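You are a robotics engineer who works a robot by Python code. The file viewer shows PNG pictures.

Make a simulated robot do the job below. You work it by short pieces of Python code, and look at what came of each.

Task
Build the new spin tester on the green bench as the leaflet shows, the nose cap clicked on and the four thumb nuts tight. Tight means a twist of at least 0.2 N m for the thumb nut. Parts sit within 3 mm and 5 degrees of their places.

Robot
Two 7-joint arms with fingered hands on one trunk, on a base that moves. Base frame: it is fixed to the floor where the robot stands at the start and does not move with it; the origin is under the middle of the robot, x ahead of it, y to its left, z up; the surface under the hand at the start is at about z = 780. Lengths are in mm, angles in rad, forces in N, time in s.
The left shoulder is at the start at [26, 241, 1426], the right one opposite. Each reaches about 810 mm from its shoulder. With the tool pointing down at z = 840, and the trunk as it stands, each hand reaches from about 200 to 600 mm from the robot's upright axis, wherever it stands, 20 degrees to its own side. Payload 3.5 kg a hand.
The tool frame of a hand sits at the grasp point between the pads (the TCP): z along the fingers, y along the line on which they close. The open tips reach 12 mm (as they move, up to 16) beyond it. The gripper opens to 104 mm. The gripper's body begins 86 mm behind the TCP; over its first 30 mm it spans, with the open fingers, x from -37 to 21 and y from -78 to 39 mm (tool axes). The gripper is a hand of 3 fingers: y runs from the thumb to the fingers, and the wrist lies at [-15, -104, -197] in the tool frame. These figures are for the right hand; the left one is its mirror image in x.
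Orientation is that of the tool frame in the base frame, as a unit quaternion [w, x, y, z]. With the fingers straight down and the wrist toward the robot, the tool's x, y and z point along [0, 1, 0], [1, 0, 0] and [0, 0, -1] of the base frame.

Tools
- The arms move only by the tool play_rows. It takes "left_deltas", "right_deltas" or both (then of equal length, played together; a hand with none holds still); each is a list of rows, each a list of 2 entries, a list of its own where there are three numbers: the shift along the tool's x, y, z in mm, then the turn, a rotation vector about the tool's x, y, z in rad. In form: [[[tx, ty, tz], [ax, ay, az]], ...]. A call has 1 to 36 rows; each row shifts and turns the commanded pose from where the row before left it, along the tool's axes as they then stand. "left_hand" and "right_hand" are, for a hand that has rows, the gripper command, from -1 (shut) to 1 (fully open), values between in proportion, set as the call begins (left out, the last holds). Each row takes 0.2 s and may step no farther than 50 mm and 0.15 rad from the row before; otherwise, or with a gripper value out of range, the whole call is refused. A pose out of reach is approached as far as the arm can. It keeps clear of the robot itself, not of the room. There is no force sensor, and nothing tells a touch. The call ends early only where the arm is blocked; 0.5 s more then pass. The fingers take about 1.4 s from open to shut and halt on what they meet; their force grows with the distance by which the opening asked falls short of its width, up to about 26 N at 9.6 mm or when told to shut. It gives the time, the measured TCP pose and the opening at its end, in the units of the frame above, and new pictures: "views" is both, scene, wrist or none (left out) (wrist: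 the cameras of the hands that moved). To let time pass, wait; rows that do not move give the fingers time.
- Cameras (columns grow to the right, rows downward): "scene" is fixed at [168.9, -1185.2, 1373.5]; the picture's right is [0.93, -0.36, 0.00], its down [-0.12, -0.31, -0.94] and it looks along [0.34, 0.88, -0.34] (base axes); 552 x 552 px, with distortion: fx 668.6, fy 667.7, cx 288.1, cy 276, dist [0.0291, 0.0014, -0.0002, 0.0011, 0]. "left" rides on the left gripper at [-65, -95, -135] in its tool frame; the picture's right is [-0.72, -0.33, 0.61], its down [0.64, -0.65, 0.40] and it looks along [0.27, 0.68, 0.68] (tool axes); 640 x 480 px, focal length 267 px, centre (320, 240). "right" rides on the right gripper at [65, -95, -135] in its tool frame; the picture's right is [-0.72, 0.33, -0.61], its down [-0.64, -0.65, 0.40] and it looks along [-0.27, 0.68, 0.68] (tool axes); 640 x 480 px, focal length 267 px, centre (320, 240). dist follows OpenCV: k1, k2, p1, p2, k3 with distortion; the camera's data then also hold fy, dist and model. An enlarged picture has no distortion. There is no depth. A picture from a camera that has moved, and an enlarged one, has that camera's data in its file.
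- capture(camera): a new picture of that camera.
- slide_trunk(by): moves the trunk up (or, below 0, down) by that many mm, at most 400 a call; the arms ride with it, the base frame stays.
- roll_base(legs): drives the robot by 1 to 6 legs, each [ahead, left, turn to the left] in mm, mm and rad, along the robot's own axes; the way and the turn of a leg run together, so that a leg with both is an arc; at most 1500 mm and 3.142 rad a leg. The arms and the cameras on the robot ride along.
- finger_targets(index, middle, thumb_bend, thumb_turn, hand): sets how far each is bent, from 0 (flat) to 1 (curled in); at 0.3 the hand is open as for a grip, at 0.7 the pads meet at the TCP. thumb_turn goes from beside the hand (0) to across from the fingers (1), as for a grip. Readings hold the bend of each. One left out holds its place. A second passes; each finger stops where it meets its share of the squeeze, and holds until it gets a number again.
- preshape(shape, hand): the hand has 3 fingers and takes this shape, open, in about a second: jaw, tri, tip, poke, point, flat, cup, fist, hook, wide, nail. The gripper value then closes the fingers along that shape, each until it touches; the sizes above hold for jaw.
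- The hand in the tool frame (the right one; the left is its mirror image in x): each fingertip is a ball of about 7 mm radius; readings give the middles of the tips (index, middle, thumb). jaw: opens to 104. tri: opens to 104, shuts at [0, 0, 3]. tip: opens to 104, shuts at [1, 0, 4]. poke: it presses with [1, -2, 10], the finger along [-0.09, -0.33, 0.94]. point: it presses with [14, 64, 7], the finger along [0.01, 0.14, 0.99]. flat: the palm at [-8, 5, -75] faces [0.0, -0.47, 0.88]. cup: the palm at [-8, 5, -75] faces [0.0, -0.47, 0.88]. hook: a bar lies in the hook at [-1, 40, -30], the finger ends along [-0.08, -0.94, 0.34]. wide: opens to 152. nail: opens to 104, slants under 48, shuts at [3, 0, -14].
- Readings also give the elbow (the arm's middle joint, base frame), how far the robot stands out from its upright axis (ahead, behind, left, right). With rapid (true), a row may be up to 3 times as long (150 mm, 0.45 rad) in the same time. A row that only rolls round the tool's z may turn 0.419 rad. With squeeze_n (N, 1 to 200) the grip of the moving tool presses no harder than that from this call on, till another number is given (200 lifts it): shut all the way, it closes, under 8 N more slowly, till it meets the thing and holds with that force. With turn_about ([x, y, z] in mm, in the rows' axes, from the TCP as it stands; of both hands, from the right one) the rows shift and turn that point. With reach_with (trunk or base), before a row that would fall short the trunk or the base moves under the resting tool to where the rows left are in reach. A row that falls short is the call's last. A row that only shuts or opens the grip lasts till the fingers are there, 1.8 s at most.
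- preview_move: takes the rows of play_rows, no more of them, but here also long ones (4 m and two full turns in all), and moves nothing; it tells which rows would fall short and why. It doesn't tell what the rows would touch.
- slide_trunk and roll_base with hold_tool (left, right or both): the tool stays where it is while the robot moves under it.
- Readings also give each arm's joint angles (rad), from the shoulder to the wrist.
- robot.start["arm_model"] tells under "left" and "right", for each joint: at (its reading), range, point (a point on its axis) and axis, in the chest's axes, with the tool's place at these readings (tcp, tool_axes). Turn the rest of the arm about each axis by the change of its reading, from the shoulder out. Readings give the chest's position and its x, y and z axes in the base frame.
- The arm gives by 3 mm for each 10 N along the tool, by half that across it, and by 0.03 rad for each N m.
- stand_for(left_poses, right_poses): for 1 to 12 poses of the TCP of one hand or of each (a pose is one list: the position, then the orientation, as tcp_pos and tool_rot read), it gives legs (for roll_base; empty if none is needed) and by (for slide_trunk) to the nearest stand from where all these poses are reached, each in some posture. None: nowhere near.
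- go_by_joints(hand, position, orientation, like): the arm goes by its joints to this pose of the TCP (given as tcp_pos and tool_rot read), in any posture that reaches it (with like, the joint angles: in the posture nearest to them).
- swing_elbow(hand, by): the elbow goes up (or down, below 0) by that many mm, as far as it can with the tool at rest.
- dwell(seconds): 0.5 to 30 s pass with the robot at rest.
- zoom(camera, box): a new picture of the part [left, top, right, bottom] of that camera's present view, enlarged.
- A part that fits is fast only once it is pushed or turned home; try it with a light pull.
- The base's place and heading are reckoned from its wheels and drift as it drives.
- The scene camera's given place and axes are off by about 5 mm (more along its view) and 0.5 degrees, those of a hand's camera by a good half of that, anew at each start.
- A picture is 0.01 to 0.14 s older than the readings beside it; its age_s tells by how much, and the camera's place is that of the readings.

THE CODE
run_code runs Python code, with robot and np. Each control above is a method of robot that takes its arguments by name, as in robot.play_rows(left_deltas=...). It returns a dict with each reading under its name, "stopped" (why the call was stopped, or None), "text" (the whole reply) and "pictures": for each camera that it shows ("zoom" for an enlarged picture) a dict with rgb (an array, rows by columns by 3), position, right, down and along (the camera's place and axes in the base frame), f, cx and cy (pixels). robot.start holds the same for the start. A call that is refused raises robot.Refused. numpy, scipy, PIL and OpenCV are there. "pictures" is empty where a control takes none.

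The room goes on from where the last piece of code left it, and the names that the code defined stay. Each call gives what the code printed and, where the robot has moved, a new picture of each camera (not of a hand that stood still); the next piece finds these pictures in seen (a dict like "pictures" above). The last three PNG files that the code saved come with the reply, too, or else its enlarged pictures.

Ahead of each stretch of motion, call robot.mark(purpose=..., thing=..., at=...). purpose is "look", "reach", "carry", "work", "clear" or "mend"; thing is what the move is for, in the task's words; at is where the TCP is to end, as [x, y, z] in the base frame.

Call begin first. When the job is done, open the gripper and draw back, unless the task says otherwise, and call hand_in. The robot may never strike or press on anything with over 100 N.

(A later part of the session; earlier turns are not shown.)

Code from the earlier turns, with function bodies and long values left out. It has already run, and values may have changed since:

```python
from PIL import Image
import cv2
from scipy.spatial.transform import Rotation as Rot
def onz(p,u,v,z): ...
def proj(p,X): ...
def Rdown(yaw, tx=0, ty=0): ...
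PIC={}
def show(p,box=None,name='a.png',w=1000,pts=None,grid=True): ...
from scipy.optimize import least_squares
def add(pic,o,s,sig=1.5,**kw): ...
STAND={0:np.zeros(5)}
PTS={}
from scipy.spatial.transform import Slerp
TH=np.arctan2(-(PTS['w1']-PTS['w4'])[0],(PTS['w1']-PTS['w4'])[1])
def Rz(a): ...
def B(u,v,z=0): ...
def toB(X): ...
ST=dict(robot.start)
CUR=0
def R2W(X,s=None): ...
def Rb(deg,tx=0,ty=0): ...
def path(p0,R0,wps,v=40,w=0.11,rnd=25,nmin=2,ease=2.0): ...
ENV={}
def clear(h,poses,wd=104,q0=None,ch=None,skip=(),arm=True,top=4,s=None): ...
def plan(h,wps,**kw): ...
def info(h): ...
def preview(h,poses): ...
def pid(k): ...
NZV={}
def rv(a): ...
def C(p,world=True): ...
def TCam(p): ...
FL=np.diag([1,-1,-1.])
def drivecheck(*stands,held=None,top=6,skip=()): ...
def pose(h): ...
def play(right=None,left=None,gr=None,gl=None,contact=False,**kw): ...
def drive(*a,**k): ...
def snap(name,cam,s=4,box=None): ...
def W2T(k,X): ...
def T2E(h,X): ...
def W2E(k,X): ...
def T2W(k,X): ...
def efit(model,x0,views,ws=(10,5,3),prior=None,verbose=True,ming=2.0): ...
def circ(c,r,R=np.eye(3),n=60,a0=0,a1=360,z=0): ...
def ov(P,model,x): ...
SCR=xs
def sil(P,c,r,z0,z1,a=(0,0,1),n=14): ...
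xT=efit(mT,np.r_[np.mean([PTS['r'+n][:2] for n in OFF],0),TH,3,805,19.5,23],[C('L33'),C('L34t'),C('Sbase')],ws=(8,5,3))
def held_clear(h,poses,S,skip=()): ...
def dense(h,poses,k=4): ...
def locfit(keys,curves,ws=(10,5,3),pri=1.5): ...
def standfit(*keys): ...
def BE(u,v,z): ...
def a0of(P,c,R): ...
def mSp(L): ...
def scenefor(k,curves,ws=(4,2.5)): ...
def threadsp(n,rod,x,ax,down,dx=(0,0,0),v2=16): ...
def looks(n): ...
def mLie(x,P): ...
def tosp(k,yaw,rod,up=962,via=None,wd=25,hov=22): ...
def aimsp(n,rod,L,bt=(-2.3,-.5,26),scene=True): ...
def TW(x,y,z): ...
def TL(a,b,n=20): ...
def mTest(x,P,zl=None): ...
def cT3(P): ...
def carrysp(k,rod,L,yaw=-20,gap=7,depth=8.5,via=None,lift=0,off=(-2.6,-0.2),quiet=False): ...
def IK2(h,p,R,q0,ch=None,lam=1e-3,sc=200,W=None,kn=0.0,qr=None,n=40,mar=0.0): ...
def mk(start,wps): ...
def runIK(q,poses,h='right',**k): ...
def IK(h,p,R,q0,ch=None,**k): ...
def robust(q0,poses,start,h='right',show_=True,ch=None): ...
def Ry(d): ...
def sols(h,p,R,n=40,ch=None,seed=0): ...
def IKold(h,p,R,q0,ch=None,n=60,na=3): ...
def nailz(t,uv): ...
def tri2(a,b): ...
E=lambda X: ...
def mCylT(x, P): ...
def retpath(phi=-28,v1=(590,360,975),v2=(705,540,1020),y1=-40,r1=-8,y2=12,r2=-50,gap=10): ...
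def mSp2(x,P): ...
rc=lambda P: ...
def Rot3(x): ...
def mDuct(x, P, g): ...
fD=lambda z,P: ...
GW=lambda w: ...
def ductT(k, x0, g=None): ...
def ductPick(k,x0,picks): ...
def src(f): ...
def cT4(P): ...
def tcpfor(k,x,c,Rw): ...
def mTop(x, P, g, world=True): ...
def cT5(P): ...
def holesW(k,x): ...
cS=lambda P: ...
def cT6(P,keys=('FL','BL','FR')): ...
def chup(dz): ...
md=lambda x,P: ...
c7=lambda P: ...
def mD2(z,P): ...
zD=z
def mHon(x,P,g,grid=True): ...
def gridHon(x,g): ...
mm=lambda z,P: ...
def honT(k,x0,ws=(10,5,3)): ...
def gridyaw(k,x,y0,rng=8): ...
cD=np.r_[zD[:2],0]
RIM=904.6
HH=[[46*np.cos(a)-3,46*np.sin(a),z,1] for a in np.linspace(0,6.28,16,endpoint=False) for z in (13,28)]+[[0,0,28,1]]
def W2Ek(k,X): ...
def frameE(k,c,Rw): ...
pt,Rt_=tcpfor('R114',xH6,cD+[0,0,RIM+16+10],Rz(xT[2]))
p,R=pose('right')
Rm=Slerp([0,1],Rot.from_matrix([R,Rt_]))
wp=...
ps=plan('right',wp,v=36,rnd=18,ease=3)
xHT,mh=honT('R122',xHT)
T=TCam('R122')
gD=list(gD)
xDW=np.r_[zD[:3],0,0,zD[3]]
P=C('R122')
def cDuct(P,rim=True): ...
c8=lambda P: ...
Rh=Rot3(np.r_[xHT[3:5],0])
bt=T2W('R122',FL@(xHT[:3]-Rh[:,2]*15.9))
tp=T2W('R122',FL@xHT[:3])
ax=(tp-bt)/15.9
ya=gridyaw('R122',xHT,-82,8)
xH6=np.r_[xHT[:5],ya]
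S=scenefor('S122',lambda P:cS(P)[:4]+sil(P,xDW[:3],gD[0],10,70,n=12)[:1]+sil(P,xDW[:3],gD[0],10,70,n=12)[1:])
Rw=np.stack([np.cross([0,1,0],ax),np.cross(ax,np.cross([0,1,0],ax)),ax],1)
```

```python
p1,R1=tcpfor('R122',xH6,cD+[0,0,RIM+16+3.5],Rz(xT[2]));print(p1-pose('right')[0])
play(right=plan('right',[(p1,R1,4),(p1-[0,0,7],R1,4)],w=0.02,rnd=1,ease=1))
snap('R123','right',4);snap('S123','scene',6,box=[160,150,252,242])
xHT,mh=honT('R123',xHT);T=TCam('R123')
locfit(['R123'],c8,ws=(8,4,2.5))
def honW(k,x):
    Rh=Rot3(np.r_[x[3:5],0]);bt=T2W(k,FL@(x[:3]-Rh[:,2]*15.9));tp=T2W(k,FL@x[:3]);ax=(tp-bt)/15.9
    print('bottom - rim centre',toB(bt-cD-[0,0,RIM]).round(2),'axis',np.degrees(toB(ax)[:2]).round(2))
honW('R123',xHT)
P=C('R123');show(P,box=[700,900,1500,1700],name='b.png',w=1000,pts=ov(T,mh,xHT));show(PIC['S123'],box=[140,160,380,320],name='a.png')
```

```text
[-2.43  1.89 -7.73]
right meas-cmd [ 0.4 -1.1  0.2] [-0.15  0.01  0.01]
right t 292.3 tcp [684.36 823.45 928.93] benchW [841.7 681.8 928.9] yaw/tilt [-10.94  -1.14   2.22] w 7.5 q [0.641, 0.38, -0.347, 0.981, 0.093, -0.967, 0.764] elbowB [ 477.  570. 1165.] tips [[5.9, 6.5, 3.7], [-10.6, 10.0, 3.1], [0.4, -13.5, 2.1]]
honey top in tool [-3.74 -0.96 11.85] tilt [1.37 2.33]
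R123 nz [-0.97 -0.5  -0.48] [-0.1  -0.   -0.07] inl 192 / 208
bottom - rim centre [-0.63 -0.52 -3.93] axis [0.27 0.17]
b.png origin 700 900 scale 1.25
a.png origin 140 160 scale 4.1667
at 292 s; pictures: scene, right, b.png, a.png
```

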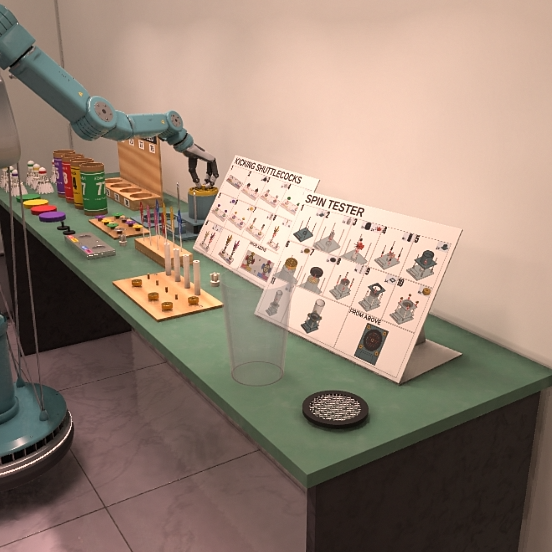

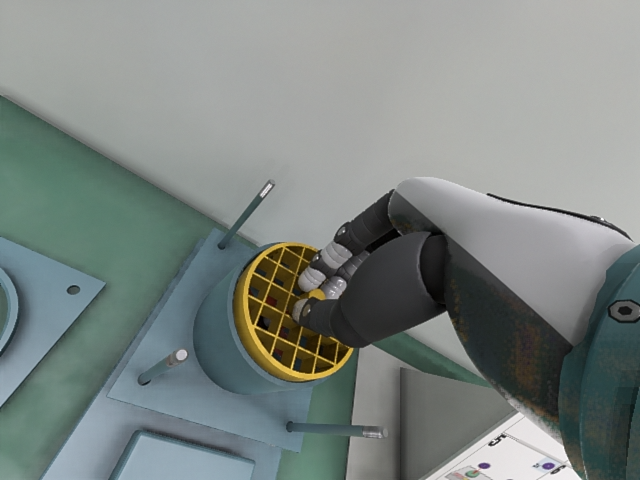

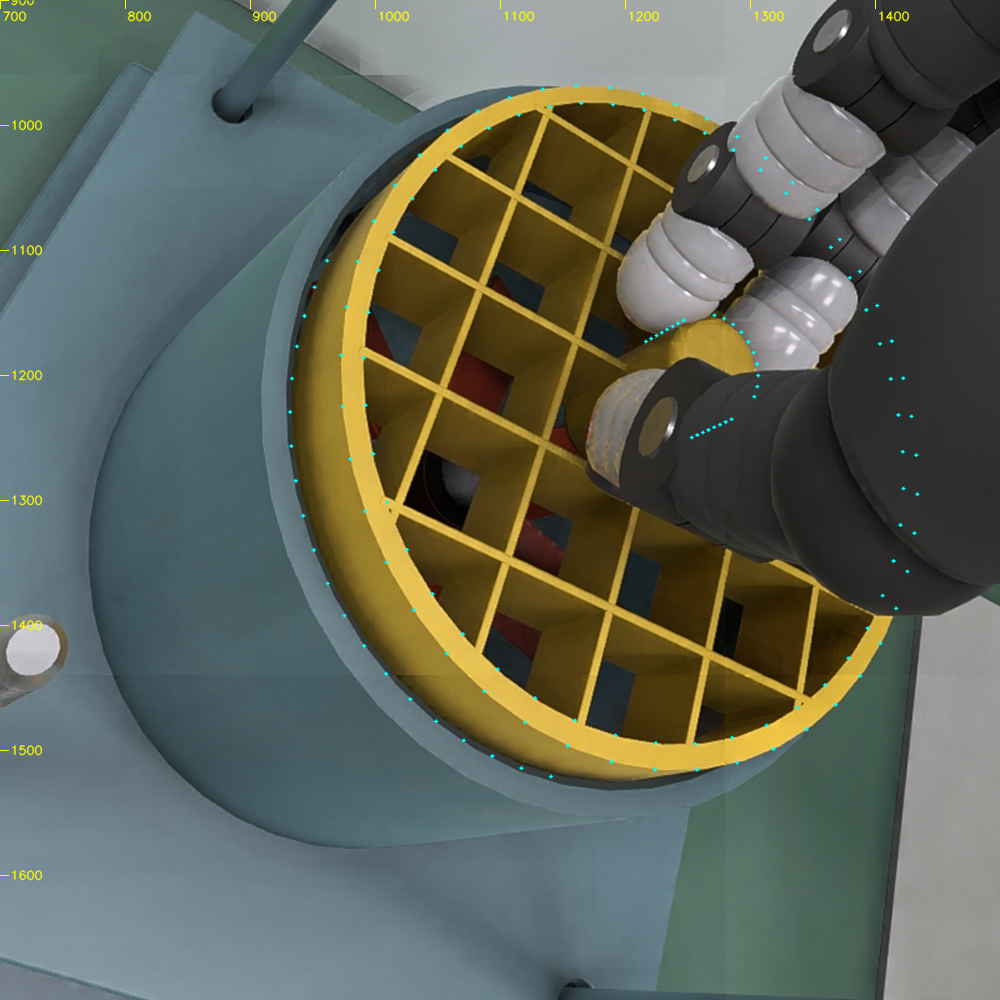

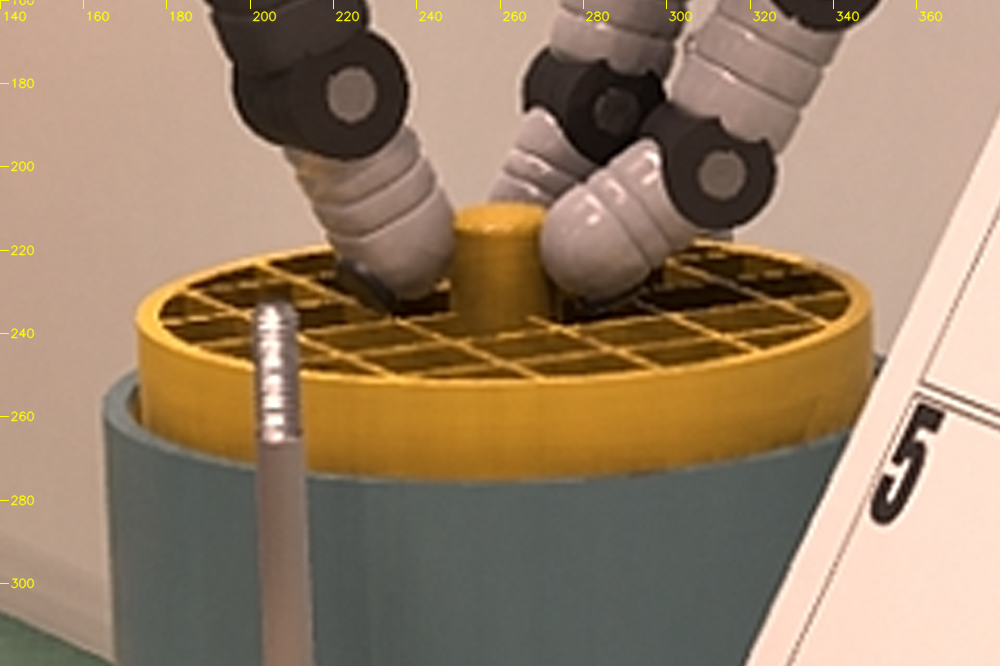

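```python
p,R=pose('right')
d=W2E('R123',B(0.5,0.4,0))-W2E('R123',[0,0,0.])
play(right=plan('right',[(p+d*.5-[0,0,6],R,6),(p+d*.7-[0,0,25.8],R,6)],rnd=1,ease=1.5),contact=True)
snap('R124','right',4)
xHT,mh=honT('R124',xHT);T=TCam('R124')
locfit(['R124'],c8,ws=(8,4,2.5));honW('R124',xHT)
P=C('R124');show(P,box=[700,800,1600,1700],name='b.png',w=1000,pts=ov(T,mh,xHT))
```

```text
right meas-cmd [-0.9  0.3  0.3] [-0.1   0.07  0.1 ]
right t 293.8 tcp [684.65 823.79 903.13] benchW [842.  682.1 903.1] yaw/tilt [-10.94  -1.14   2.22] w 7.4 q [0.66, 0.347, -0.356, 0.857, 0.066, -0.867, 0.775] elbowB [ 476.  581. 1166.] tips [[5.9, 6.5, 3.7], [-11.0, 9.2, 3.2], [0.4, -13.5, 2.1]]
honey top in tool [-3.58 -1.05 12.19] tilt [0.19 2.62]
R124 nz [-1.13  0.21  0.3 ] [-0.11 -0.03 -0.03] inl 196 / 211
bottom - rim centre [  0.09   0.54 -29.24] axis [-0.87  0.67]
b.png origin 700 800 scale 1.1111
at 294 s; pictures: scene, right, b.png
```

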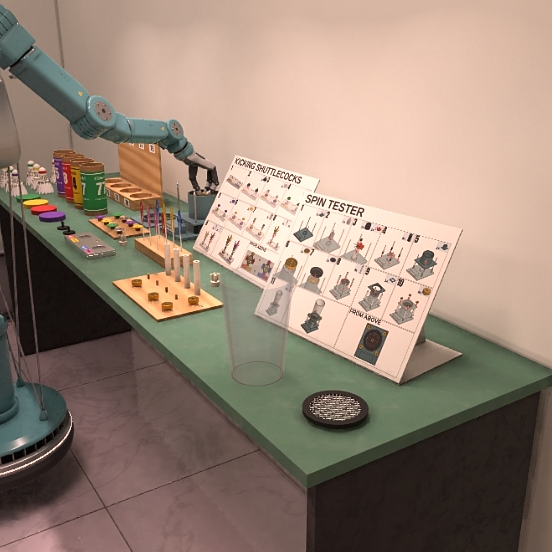

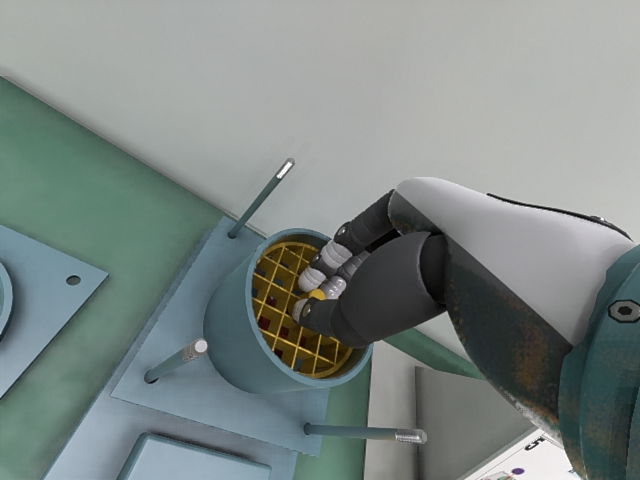

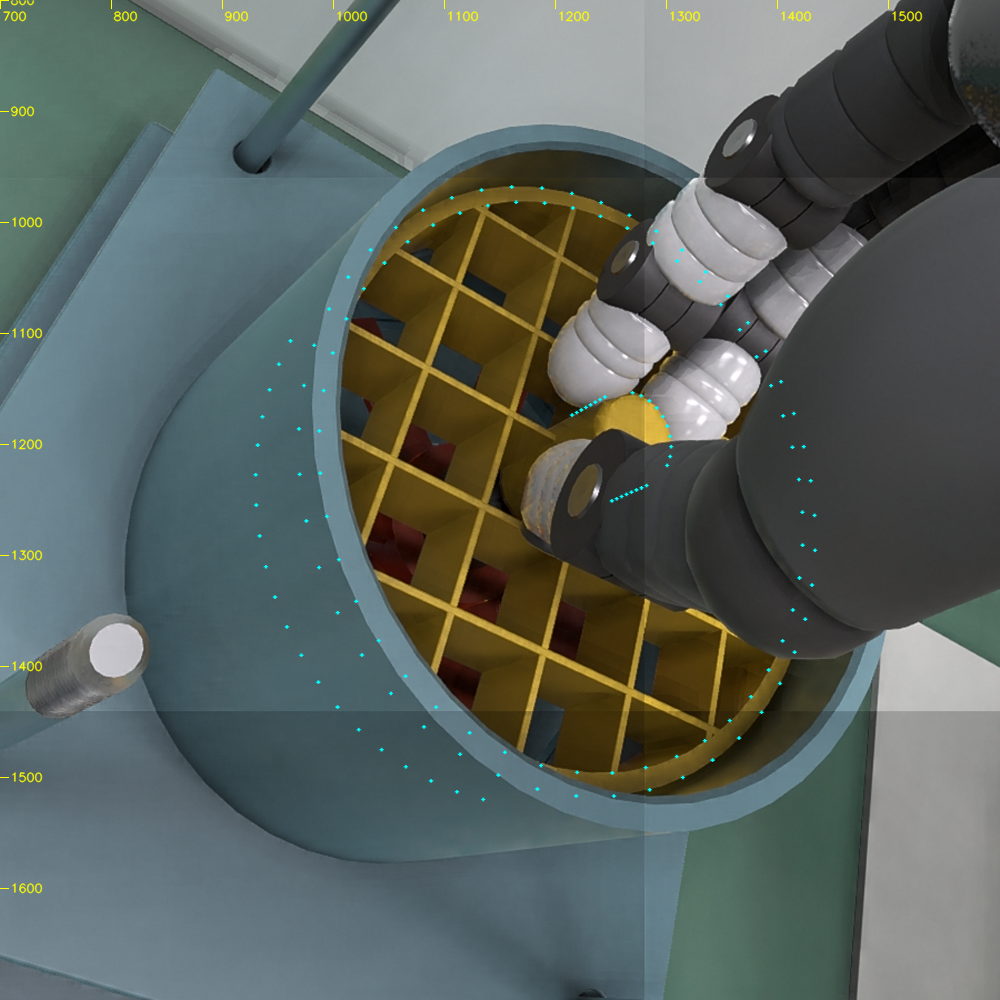

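```python
robot.mark(purpose='clear',thing='honeycomb',at=BE(640,675,1015).tolist())
p,R=pose('right')
play(right=[(p,R)],gr=GW(25),contact=True)
ENV['tube']=('c',np.array([475.3,-246.74]),65,781,970)
p,R=pose('right');Rq=Rb(-12)
pe=BE(630,660,1010)
ps=plan('right',[(p+[0,0,55],R,25),(BE(790,678,995),None),(pe,Rq)],v=40,rnd=18)
Q=robust(ST['right_joint angles'],ps,(p,R));clear('right',dense('right',ps),60,top=5);preview('right',ps)
# after the drive: same arm pose relative to the robot, descend to the screen
print(SCR,toB(SCR) if len(SCR)==3 else '')
dn=path(pe,Rq,[(pe-[0,0,220],Rq)]);Q2=robust(Q[-1],dn,(pe,Rq))
c=toB(R2W(np.r_[ST['robot x, y, heading'][:2],0]));print(c,np.degrees(ST['robot x, y, heading'][2]+STAND[CUR][2]-TH))
```

```text
right meas-cmd [-1.3  0.5  0.3] [-0.09 -0.    0.01]
right t 295.2 tcp [684.65 823.79 903.13] benchW [842.  682.1 903.1] yaw/tilt [-10.94  -1.14   2.22] w 24.3 q [0.66, 0.349, -0.356, 0.859, 0.066, -0.869, 0.775] elbowB [ 476.  581. 1166.] tips [[6.4, 18.8, 3.9], [-10.9, 20.3, 4.2], [0.2, -21.6, 2.8]]
end [ 0.03  0.57 -0.25  2.18  0.03 -1.63  0.98] err 0.1 margin [1.19 0.75 2.21 0.33 2.74 0.38 2.02] | j1 of variants [0.03, 0.04, 0.03, 0.04] errs [0, 0, 0, 0] max j2 0.57
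right clear: [('duct', -12, 'finger', 0), ('rodBR', 33, 'finger', 0), ('rodFL', 43, 'finger', 0), ('rodBL', 49, 'finger', 0), ('wall', 57, 'finger', 2)] ('ikerr 0.1', 'q', [0.03, 0.57, -0.25, 2.18, 0.03, -1.63, 0.98], 'elbow', [352.0, 460.0, 1124.0])
every row is in reach
[ 593.84 -312.9   792.22   54.92] 
end [ 0.    0.39 -0.39  1.42 -0.27 -0.92  1.19] err 0.2 margin [1.1  0.79 2.17 0.33 2.6  0.38 1.81] | j1 of variants [0.0, 0.0, 0.0, 0.0] errs [0, 0, 0, 0] max j2 0.57
[148.31 805.72   0.  ] 22.154368070865434
at 295 s; pictures: scene, right, 1604_zoom.png
```

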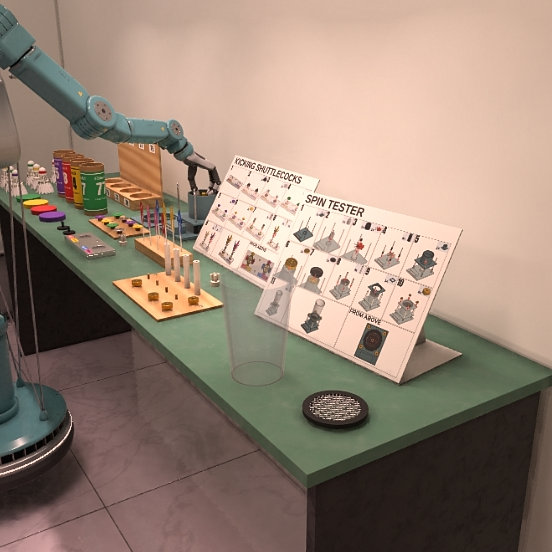

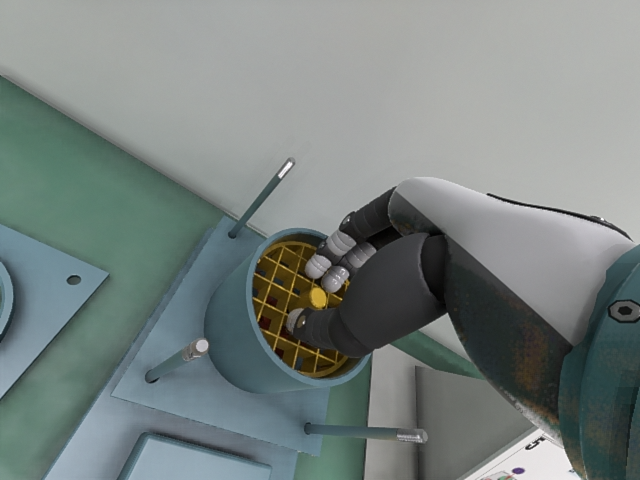

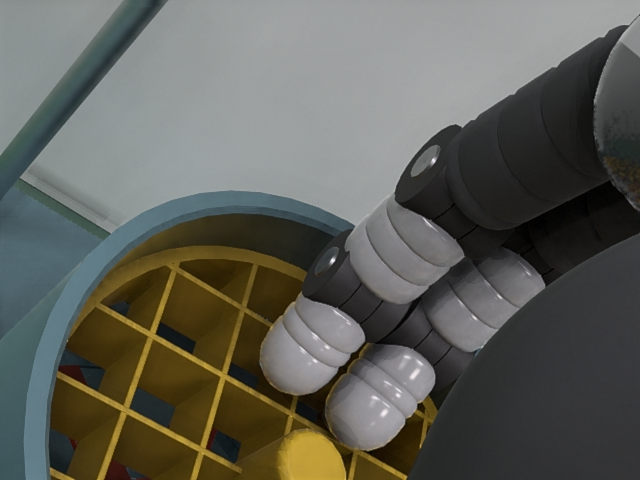

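```python
snap('R125','right',4);xHT,mh=honT('R125',xHT);locfit(['R125'],c8,ws=(8,4,2.5));honW('R125',xHT)
ya=gridyaw('R125',xHT,-81,8);a=T2W('R125',FL@Rot3(np.r_[xHT[3:5],ya])[:,0])-T2W('R125',[0,0,0.]);print('grid vs tester',np.degrees(np.arctan2(a[1],a[0])-xT[2]))
play(right=ps)
snap('R126','right',4)
tgt=(148.3+511.5-630-2,805.7-434.6-660,22.15);print(tgt)
drivecheck(tgt)
show(PIC['R126'],name='b.png')
```

```text
honey top in tool [-3.62 -0.33 12.08] tilt [0.72 2.26]
R125 nz [-1.37  0.38  0.05] [-0.12 -0.01 -0.05] inl 192 / 209
bottom - rim centre [  0.39   0.68 -29.39] axis [-0.4   0.22]
grid vs tester 0.9815574156906233
right meas-cmd [-0.5  0.2 -1.3] [ 0.14 -0.23  0.09]
right t 297.7 tcp [ 480.41  761.52 1008.99] benchW [ 629.6  660.3 1009. ] yaw/tilt [-11.93  -0.19   0.11] w 24.6 q [0.028, 0.583, -0.251, 2.183, 0.033, -1.616, 0.998] elbowB [ 352.  459. 1123.] tips [[6.4, 18.8, 3.9], [-10.9, 20.3, 4.2], [0.2, -21.6, 2.8]]
(27.799999999999955, -288.9, 22.15)
[('tube', (28, 'rfinger', [43.0, -152.0])), ('table', (62, 'torso', [148.0, 806.0])), ('feathers', (65, 'rfinger', [118.0, 532.0])), ('leafS', (118, 'rfinger', [78.0, 167.0])), ('w2', (126, 'rfinger', [103.0, 395.0])), ('w3', (126, 'rfinger', [98.0, 350.0]))]
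b.png origin 0 0 scale 0.3906
at 298 s; pictures: scene, right, b.png
```

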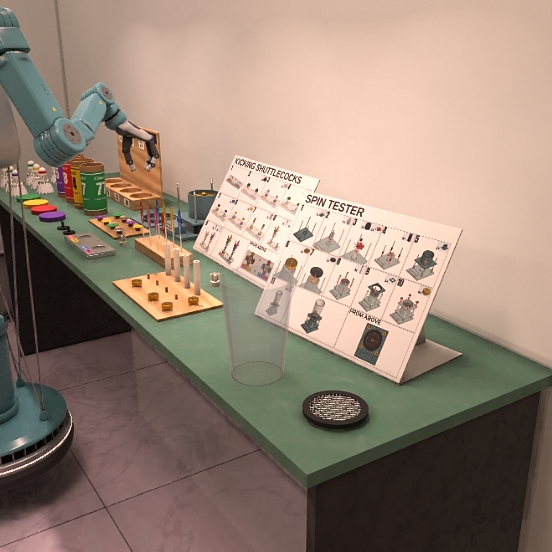

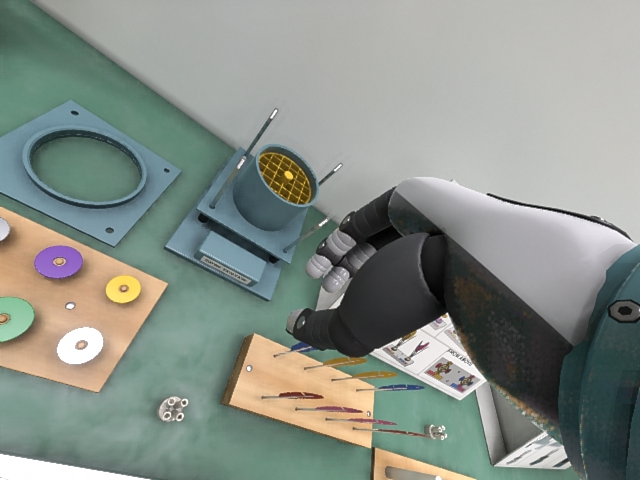

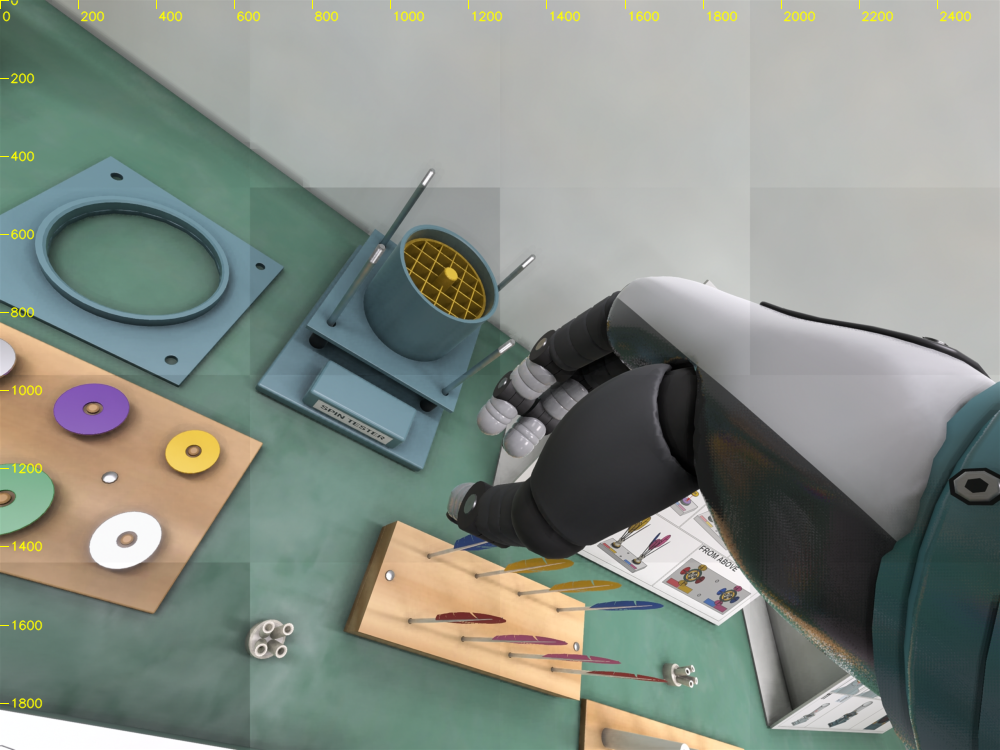

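```python
snap('SS','scene',6,box=[290,363,382,455]);S=C('SS')
def topview(P,c,z,half=60,res=8,yaw=TH):
    g=np.arange(-half*res,half*res)/res;U,V=np.meshgrid(-g,-g,indexing='ij')
    X=np.stack([U.ravel(),V.ravel(),0*U.ravel()],1)@Rz(yaw).T+np.r_[c[:2],z];q=proj(P,X)-.5
    return cv2.remap(P['rgb'],q[:,0].reshape(U.shape).astype(np.float32),q[:,1].reshape(U.shape).astype(np.float32),cv2.INTER_CUBIC)
im=topview(S,SCR,790);Image.fromarray(im).save('b.png')
show(S,name='a.png')
```

```text
a.png origin 0 0 scale 1.8116
at 298 s; pictures: b.png, a.png
```

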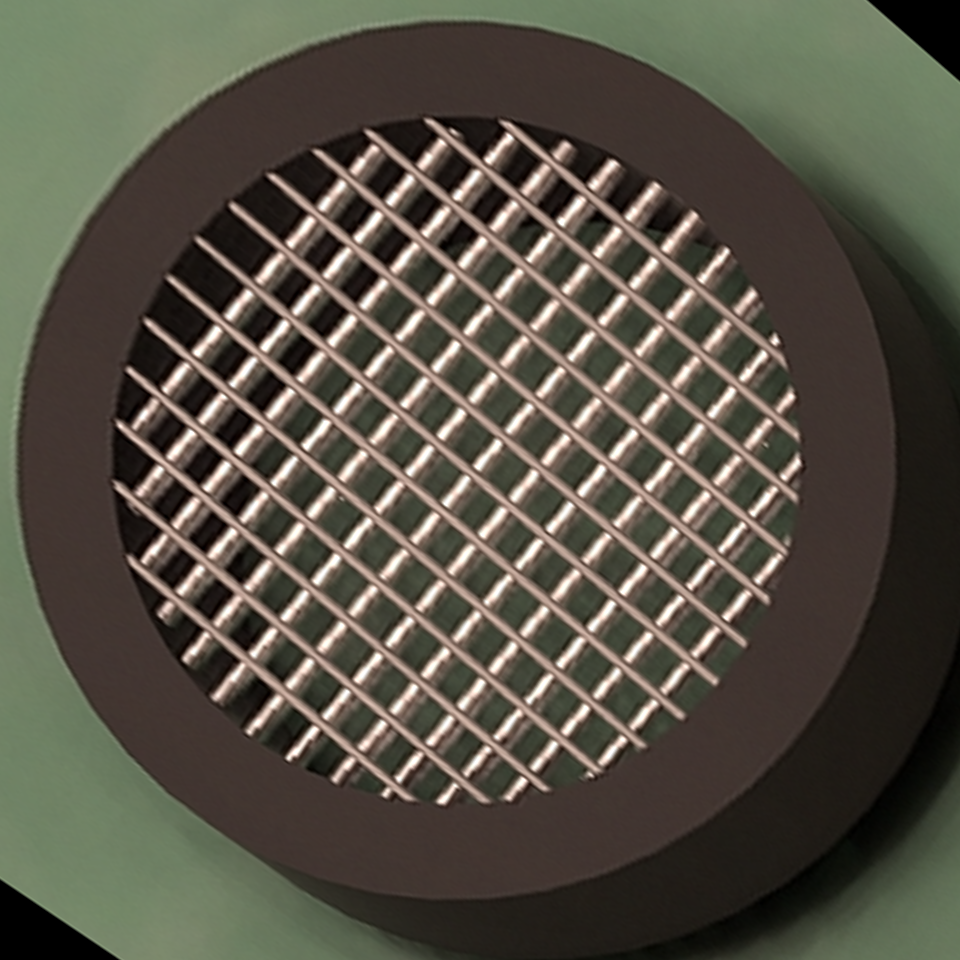

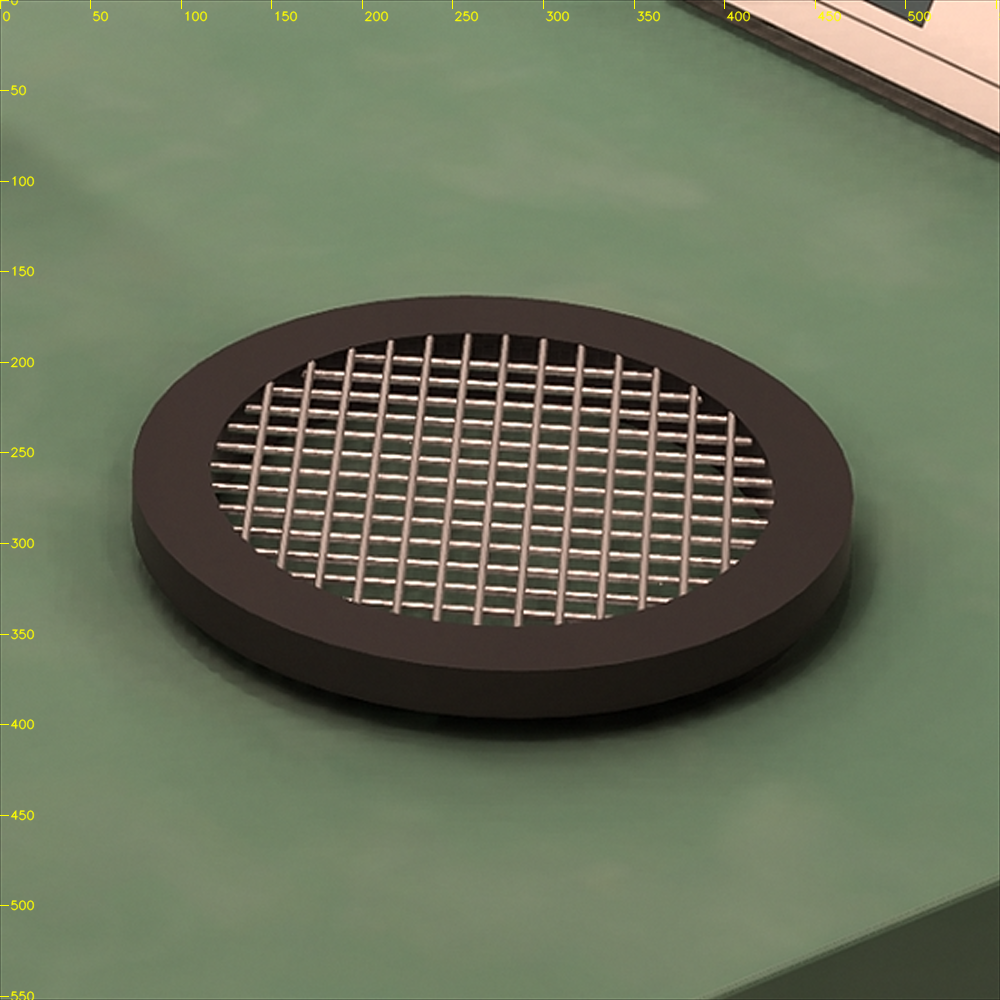

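```python
robot.mark(purpose='reach',thing='screen',at=B(511.5,-434.6,792).tolist())
r=drive((35,-300,22.15))
info('right')
snap('R127','right',3);snap('S127','scene',3)
Pn=['lBR','lTR','p1','p2','p3','p4','tabC','lBL','lfoot']
P=C('R127');show(P,name='b.png',pts=[proj(P,np.array([PTS[n] for n in Pn])),proj(P,circ(SCR[:3],55))],w=1400)
print({n:(proj(P,PTS[n])*1400/1920).round() for n in Pn})
```

```text
legs [[-521.88, -981.38, -0.0]] at [81.3, -279.5, 0.578] [  18.53 -290.49    0.  ] stand 6 chest [88.8, -273.6, 1382.9] [481.0, 240.0, 578.0, 473.0]
right t 303.4 tcp [ 580.57 -333.13 1008.56] benchW [ 517.6 -433.2 1008.6] yaw/tilt [-12.21  -0.14   0.26] w 24.6 q [0.028, 0.583, -0.251, 2.183, 0.035, -1.618, 0.998] elbowB [ 240. -633. 1127.] tips [[6.4, 18.8, 3.9], [-10.9, 20.3, 4.2], [0.2, -21.6, 2.8]]
b.png origin 0 0 scale 0.7292
{'lBR': array([537., 528.]), 'lTR': array([791., 121.]), 'p1': array([424., 362.]), 'p2': array([490., 396.]), 'p3': array([397., 419.]), 'p4': array([462., 448.]), 'tabC': array([ 526., 1123.]), 'lBL': array([-488.,  102.]), 'lfoot': array([-75., -36.])}
at 303 s; pictures: scene, right, left, b.png
```

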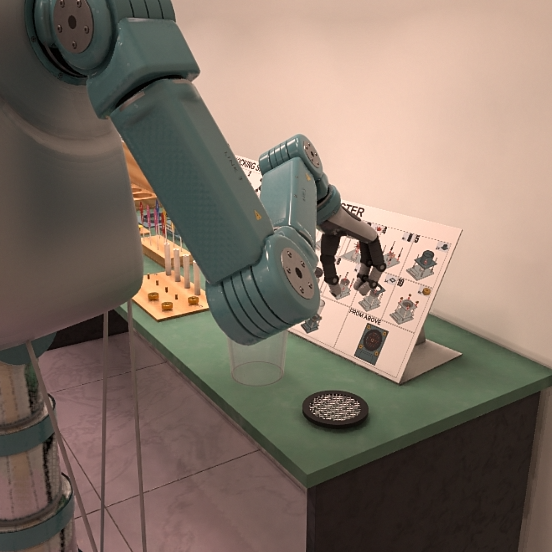

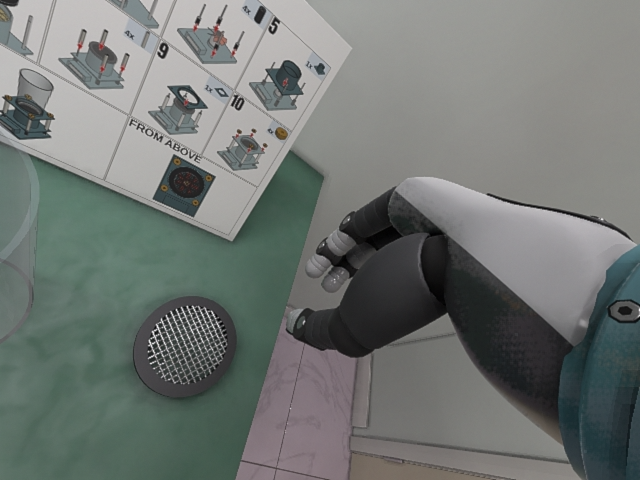

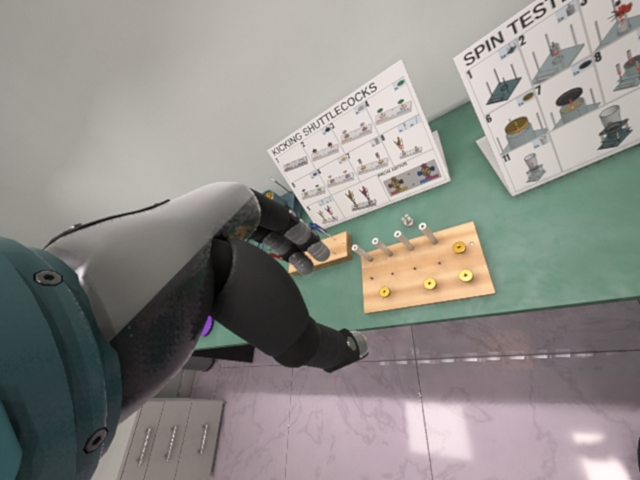

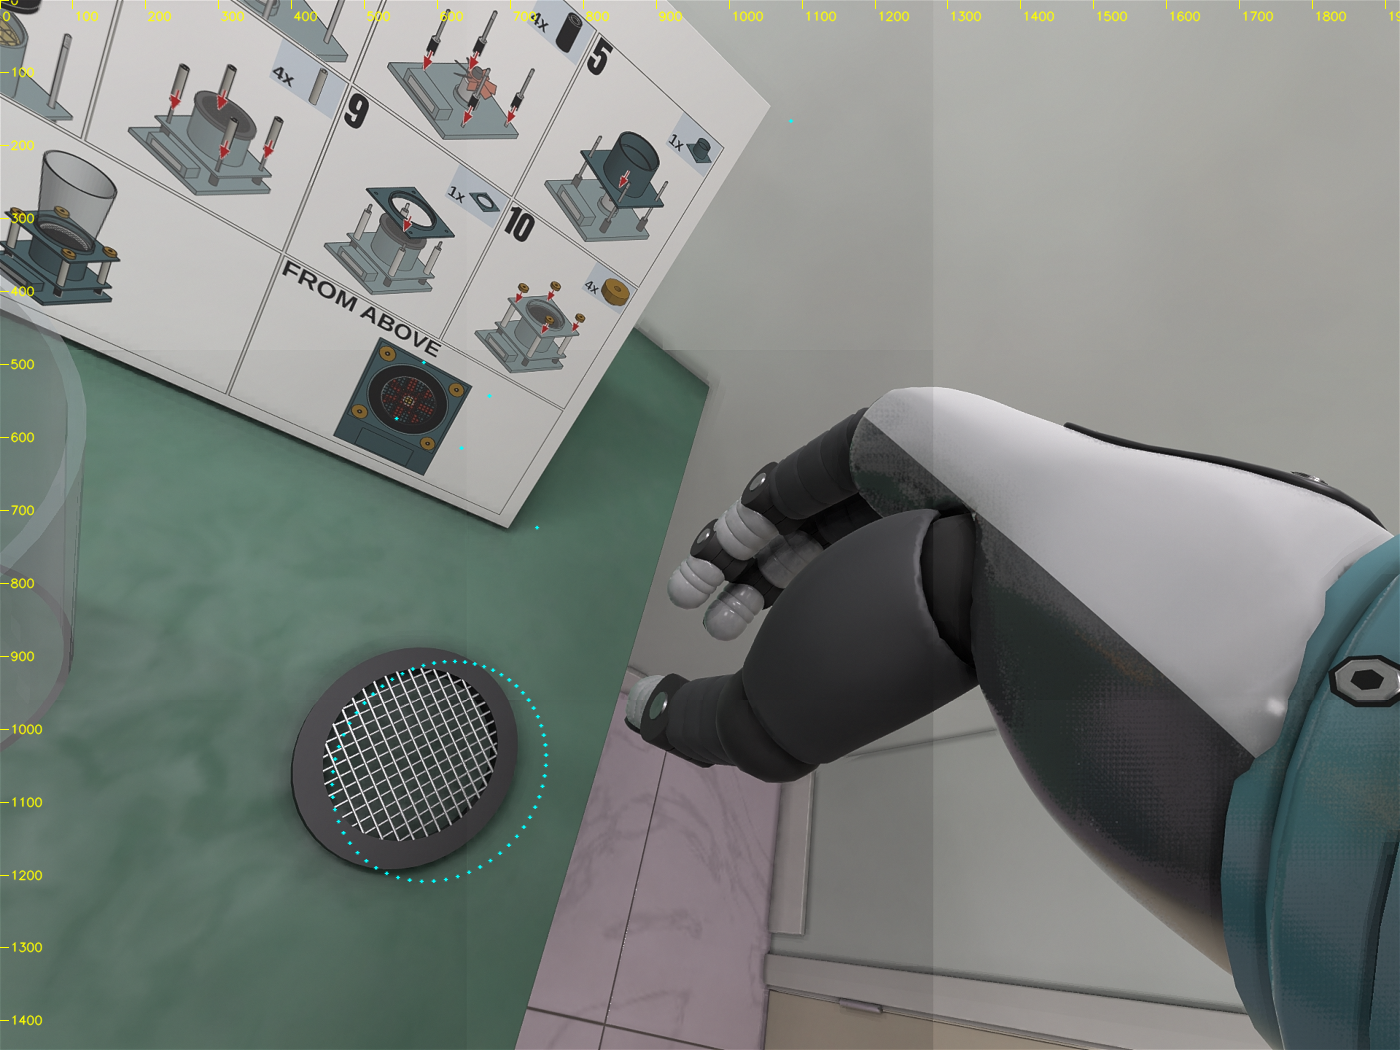

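```python
def mScr(x,P,g):
    Ro,Ri,H=g;R=Rot3(x[3:6]);c=np.array(x[:3]);a=R[:,2];a0=a0of(P,c,R);d=R.T@(P['position']-c)
    out=[circ(c,Ro,R,36,a0+75,a0+285),circ(c,Ri,R,40)]
    if np.hypot(d[0],d[1])>Ro*1.3:out+=[circ(c-a*H,Ro,R,16,a0-40,a0+40)]
    return out
S=C('SS');ms=lambda z,P:mScr(np.r_[z[:3],0,0,0],P,z[3:6])
zS=efit(ms,np.r_[SCR[:3],55,43,8],[S],ws=(6,3,2),prior=[5,5,.2,.1,1,1]);print(toB(zS[:3]));gS=list(zS[3:6])
P=C('R127');c0=onz(P,405*1920/1400,758*1920/1400,792.2)
z=efit(lambda z,P:mScr(np.r_[z[:3],0,0,0],P,gS),c0,[P],ws=(12,6,3));print(toB(z[:3]),toB(z[:3]-zS[:3]))
PTS['scrC']=zS[:3].copy();q=proj(P,z[:3]);add('R127',(0,0),1,sig=.5,scrC=(q[0]-.5,q[1]-.5))
snap('L127','left',3);PL=C('L127');Pn=['w1','w2','w3','w4','nutA','nutB','nutC','nutD','bdFR','bdBR','bdFL']
show(PL,box=[1000,600,1560,1000],name='b.png',pts=[proj(PL,np.array([PTS[n] for n in Pn]))],w=1120)
print({n:((proj(PL,PTS[n])-[1000,600])*2).round() for n in Pn})
```

```text
fit [ 593.96 -312.79  792.21   54.8    42.79    7.85] inliers 73 of 92 rms 0.31
[ 511.67 -434.55  792.21]
fit [ 590.33 -294.5   791.49] inliers 67 of 92 rms 0.41
[ 512.1  -415.9   791.49] [ 0.43 18.65 -0.72]
b.png origin 1000 600 scale 2.0
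{'w1': array([173., 275.]), 'w2': array([299., 235.]), 'w3': array([439., 191.]), 'w4': array([594., 142.]), 'nutA': array([861., 440.]), 'nutB': array([637., 492.]), 'nutC': array([354., 543.]), 'nutD': array([817., 269.]), 'bdFR': array([1050.,  549.]), 'bdBR': array([903., 115.]), 'bdFL': array([236., 676.])}
at 303 s; pictures: b.png
```

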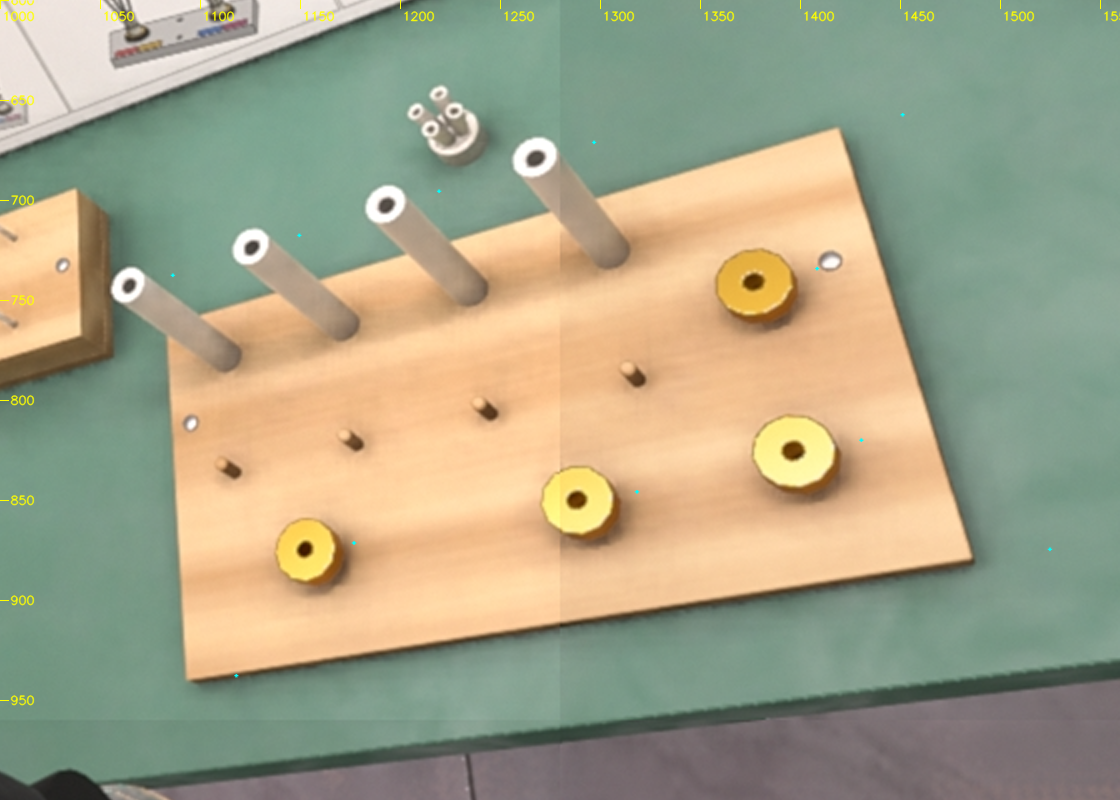

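```python
add('L127',(1000,600),2,w1=(129,285),w2=(251.5,246),w3=(386,204.5),w4=(535.5,158),nutA=(793,450),nutB=(577,499),nutC=(305,549),nutD=(753,281))
standfit('L127','R127');print(STAND[CUR],np.degrees(STAND[CUR][2]))
NZV.pop(pid('R127'),None)
P=C('R127');z=efit(lambda z,P:mScr(np.r_[z[:3],0,0,0],P,gS),zS[:3],[P],ws=(12,6,3));print(toB(z[:3]-zS[:3]))
p,R=pose('right');cE=W2E('R127',z[:3]);yw=45
Rg=Rb(yw);pg=cE-Rg@np.array([-2.5,0,-1.0]);print(toB(R2W(pg)))
ps=plan('right',[(pg+[0,0,110],Rb(yw*.85)),(pg+[0,0,24],Rg,22)],v=40,rnd=18,w=0.13)
Q=robust(ST['right_joint angles'],ps+[(pg,Rg)],(p,R));clear('right',dense('right',ps),130,top=5);preview('right',ps+[(pg,Rg)]);print(len(ps))
```

```text
stand 6 [21.6 -8.2] 1.58 nz [ 0.  -0.  -0.3] res 0.6 robot at [  37.8 -303.2    0. ]
[21.59 -8.17  0.03] 1.5753646104058923
fit [ 594.24 -311.83  791.52] inliers 66 of 92 rms 0.36
[ 0.48  0.88 -0.7 ]
[ 510.33 -431.95  790.52]
end [ 0.17  0.73 -0.76  1.33  0.77 -0.38 -0.04] err 0.2 margin [1.08 0.98 1.81 0.33 2.09 0.39 2.  ] | j1 of variants [0.17, 0.11, 0.24, 0.18] errs [0, 0, 0, 0] max j2 0.86
right clear: [('screen', 18, 'finger', 51), ('table', 23, 'finger', 51), ('tube', 79, 'finger', 51), ('leafS', 88, 'finger', 51), ('wall', 360, 'finger', 0)] ('ikerr 0.1', 'q', [0.14, 0.77, -0.71, 1.45, 0.72, -0.45, 0.02], 'elbow', [273.0, -679.0, 1157.0])
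every row is in reach
13
at 303 s; pictures: scene
```

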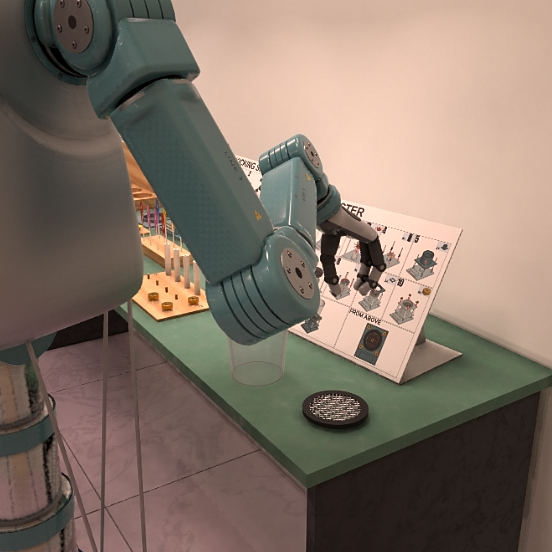

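```python
Rg=Rb(yw)@rv(np.radians([-0.4,-2.5,0]))
print('tips z rel',[(Rg@t)[2].round(1) for t in np.array([[6.3,61.5,1.5],[-10.7,60.5,3.2],[-.3,-61,1.0]])])
pg=cE-Rg@np.array([-2.0,0,2.2]);print(toB(R2W(pg)))
ps=plan('right',[(pg+[0,0,110],Rb(yw*.85)),(pg+[0,0,22],Rg,22)],v=40,rnd=18,w=0.13)
robot.mark(purpose='reach',thing='screen',at=pg.tolist())
play(right=ps,gr=GW(126))
snap('R128','right',4);snap('S128','scene',6,box=[290,353,382,445])
def inT(k,model,x0,ws=(10,5,3),name=''):
    def m(x,P):
        Q=dict(P);Q.update(position=FL.T@P['position'],right=FL.T@P['right'],down=FL.T@P['down'],along=FL.T@P['along']);return [c@FL.T for c in model(np.r_[x,np.zeros(6-len(x))],Q)]
    x=efit(m,x0,[TCam(k)],ws=ws,verbose=False);print(name,'in tool',(FL@x[:3]).round(2),'angles',np.degrees(x[3:]).round(2));return x,m
mS=lambda x,P:mScr(x,P,gS)
def guessT(k,c,Rw=np.eye(3)):
    o=W2T(k,c);A=np.stack([W2T(k,np.array(c)+Rw[:,i])-o for i in range(3)],1);Rf=FL.T@A
    s=least_squares(lambda a:(Rot3(a)-Rf).ravel(),[0,0,np.arctan2(Rf[1,0],Rf[0,0])]);return np.r_[FL.T@o,s.x]
xST,mst=inT('R128',mS,guessT('R128',zS[:3])[:5],name='screen')
show(PIC['R128'],box=[500,700,1700,1800],name='b.png',pts=ov(TCam('R128'),mst,xST));show(PIC['S128'],name='a.png')
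```

```text
tips z rel [np.float64(-1.3), np.float64(-2.3), np.float64(-1.4)]
[ 510.62 -432.24  793.63]
right meas-cmd [-0.1  0.7  1.5] [-0.13 -0.   -0.13]
right t 306.6 tcp [ 569.94 -315.49  816.84] benchW [ 510.6 -431.7  816.8] yaw/tilt [44.9  -0.31 -2.56] w 126.0 q [0.099, 0.747, -0.651, 1.482, 0.606, -0.489, 0.058] elbowB [ 263. -677. 1154.] tips [[6.2, 70.2, -4.3], [-11.0, 70.5, -3.4], [-0.4, -70.0, -3.8]]
screen in tool [-1.74 -0.46 24.99] angles [ 0.48 -2.66]
b.png origin 500 700 scale 0.8333
a.png origin 0 0 scale 1.8116
at 307 s; pictures: scene, right, b.png, a.png
```

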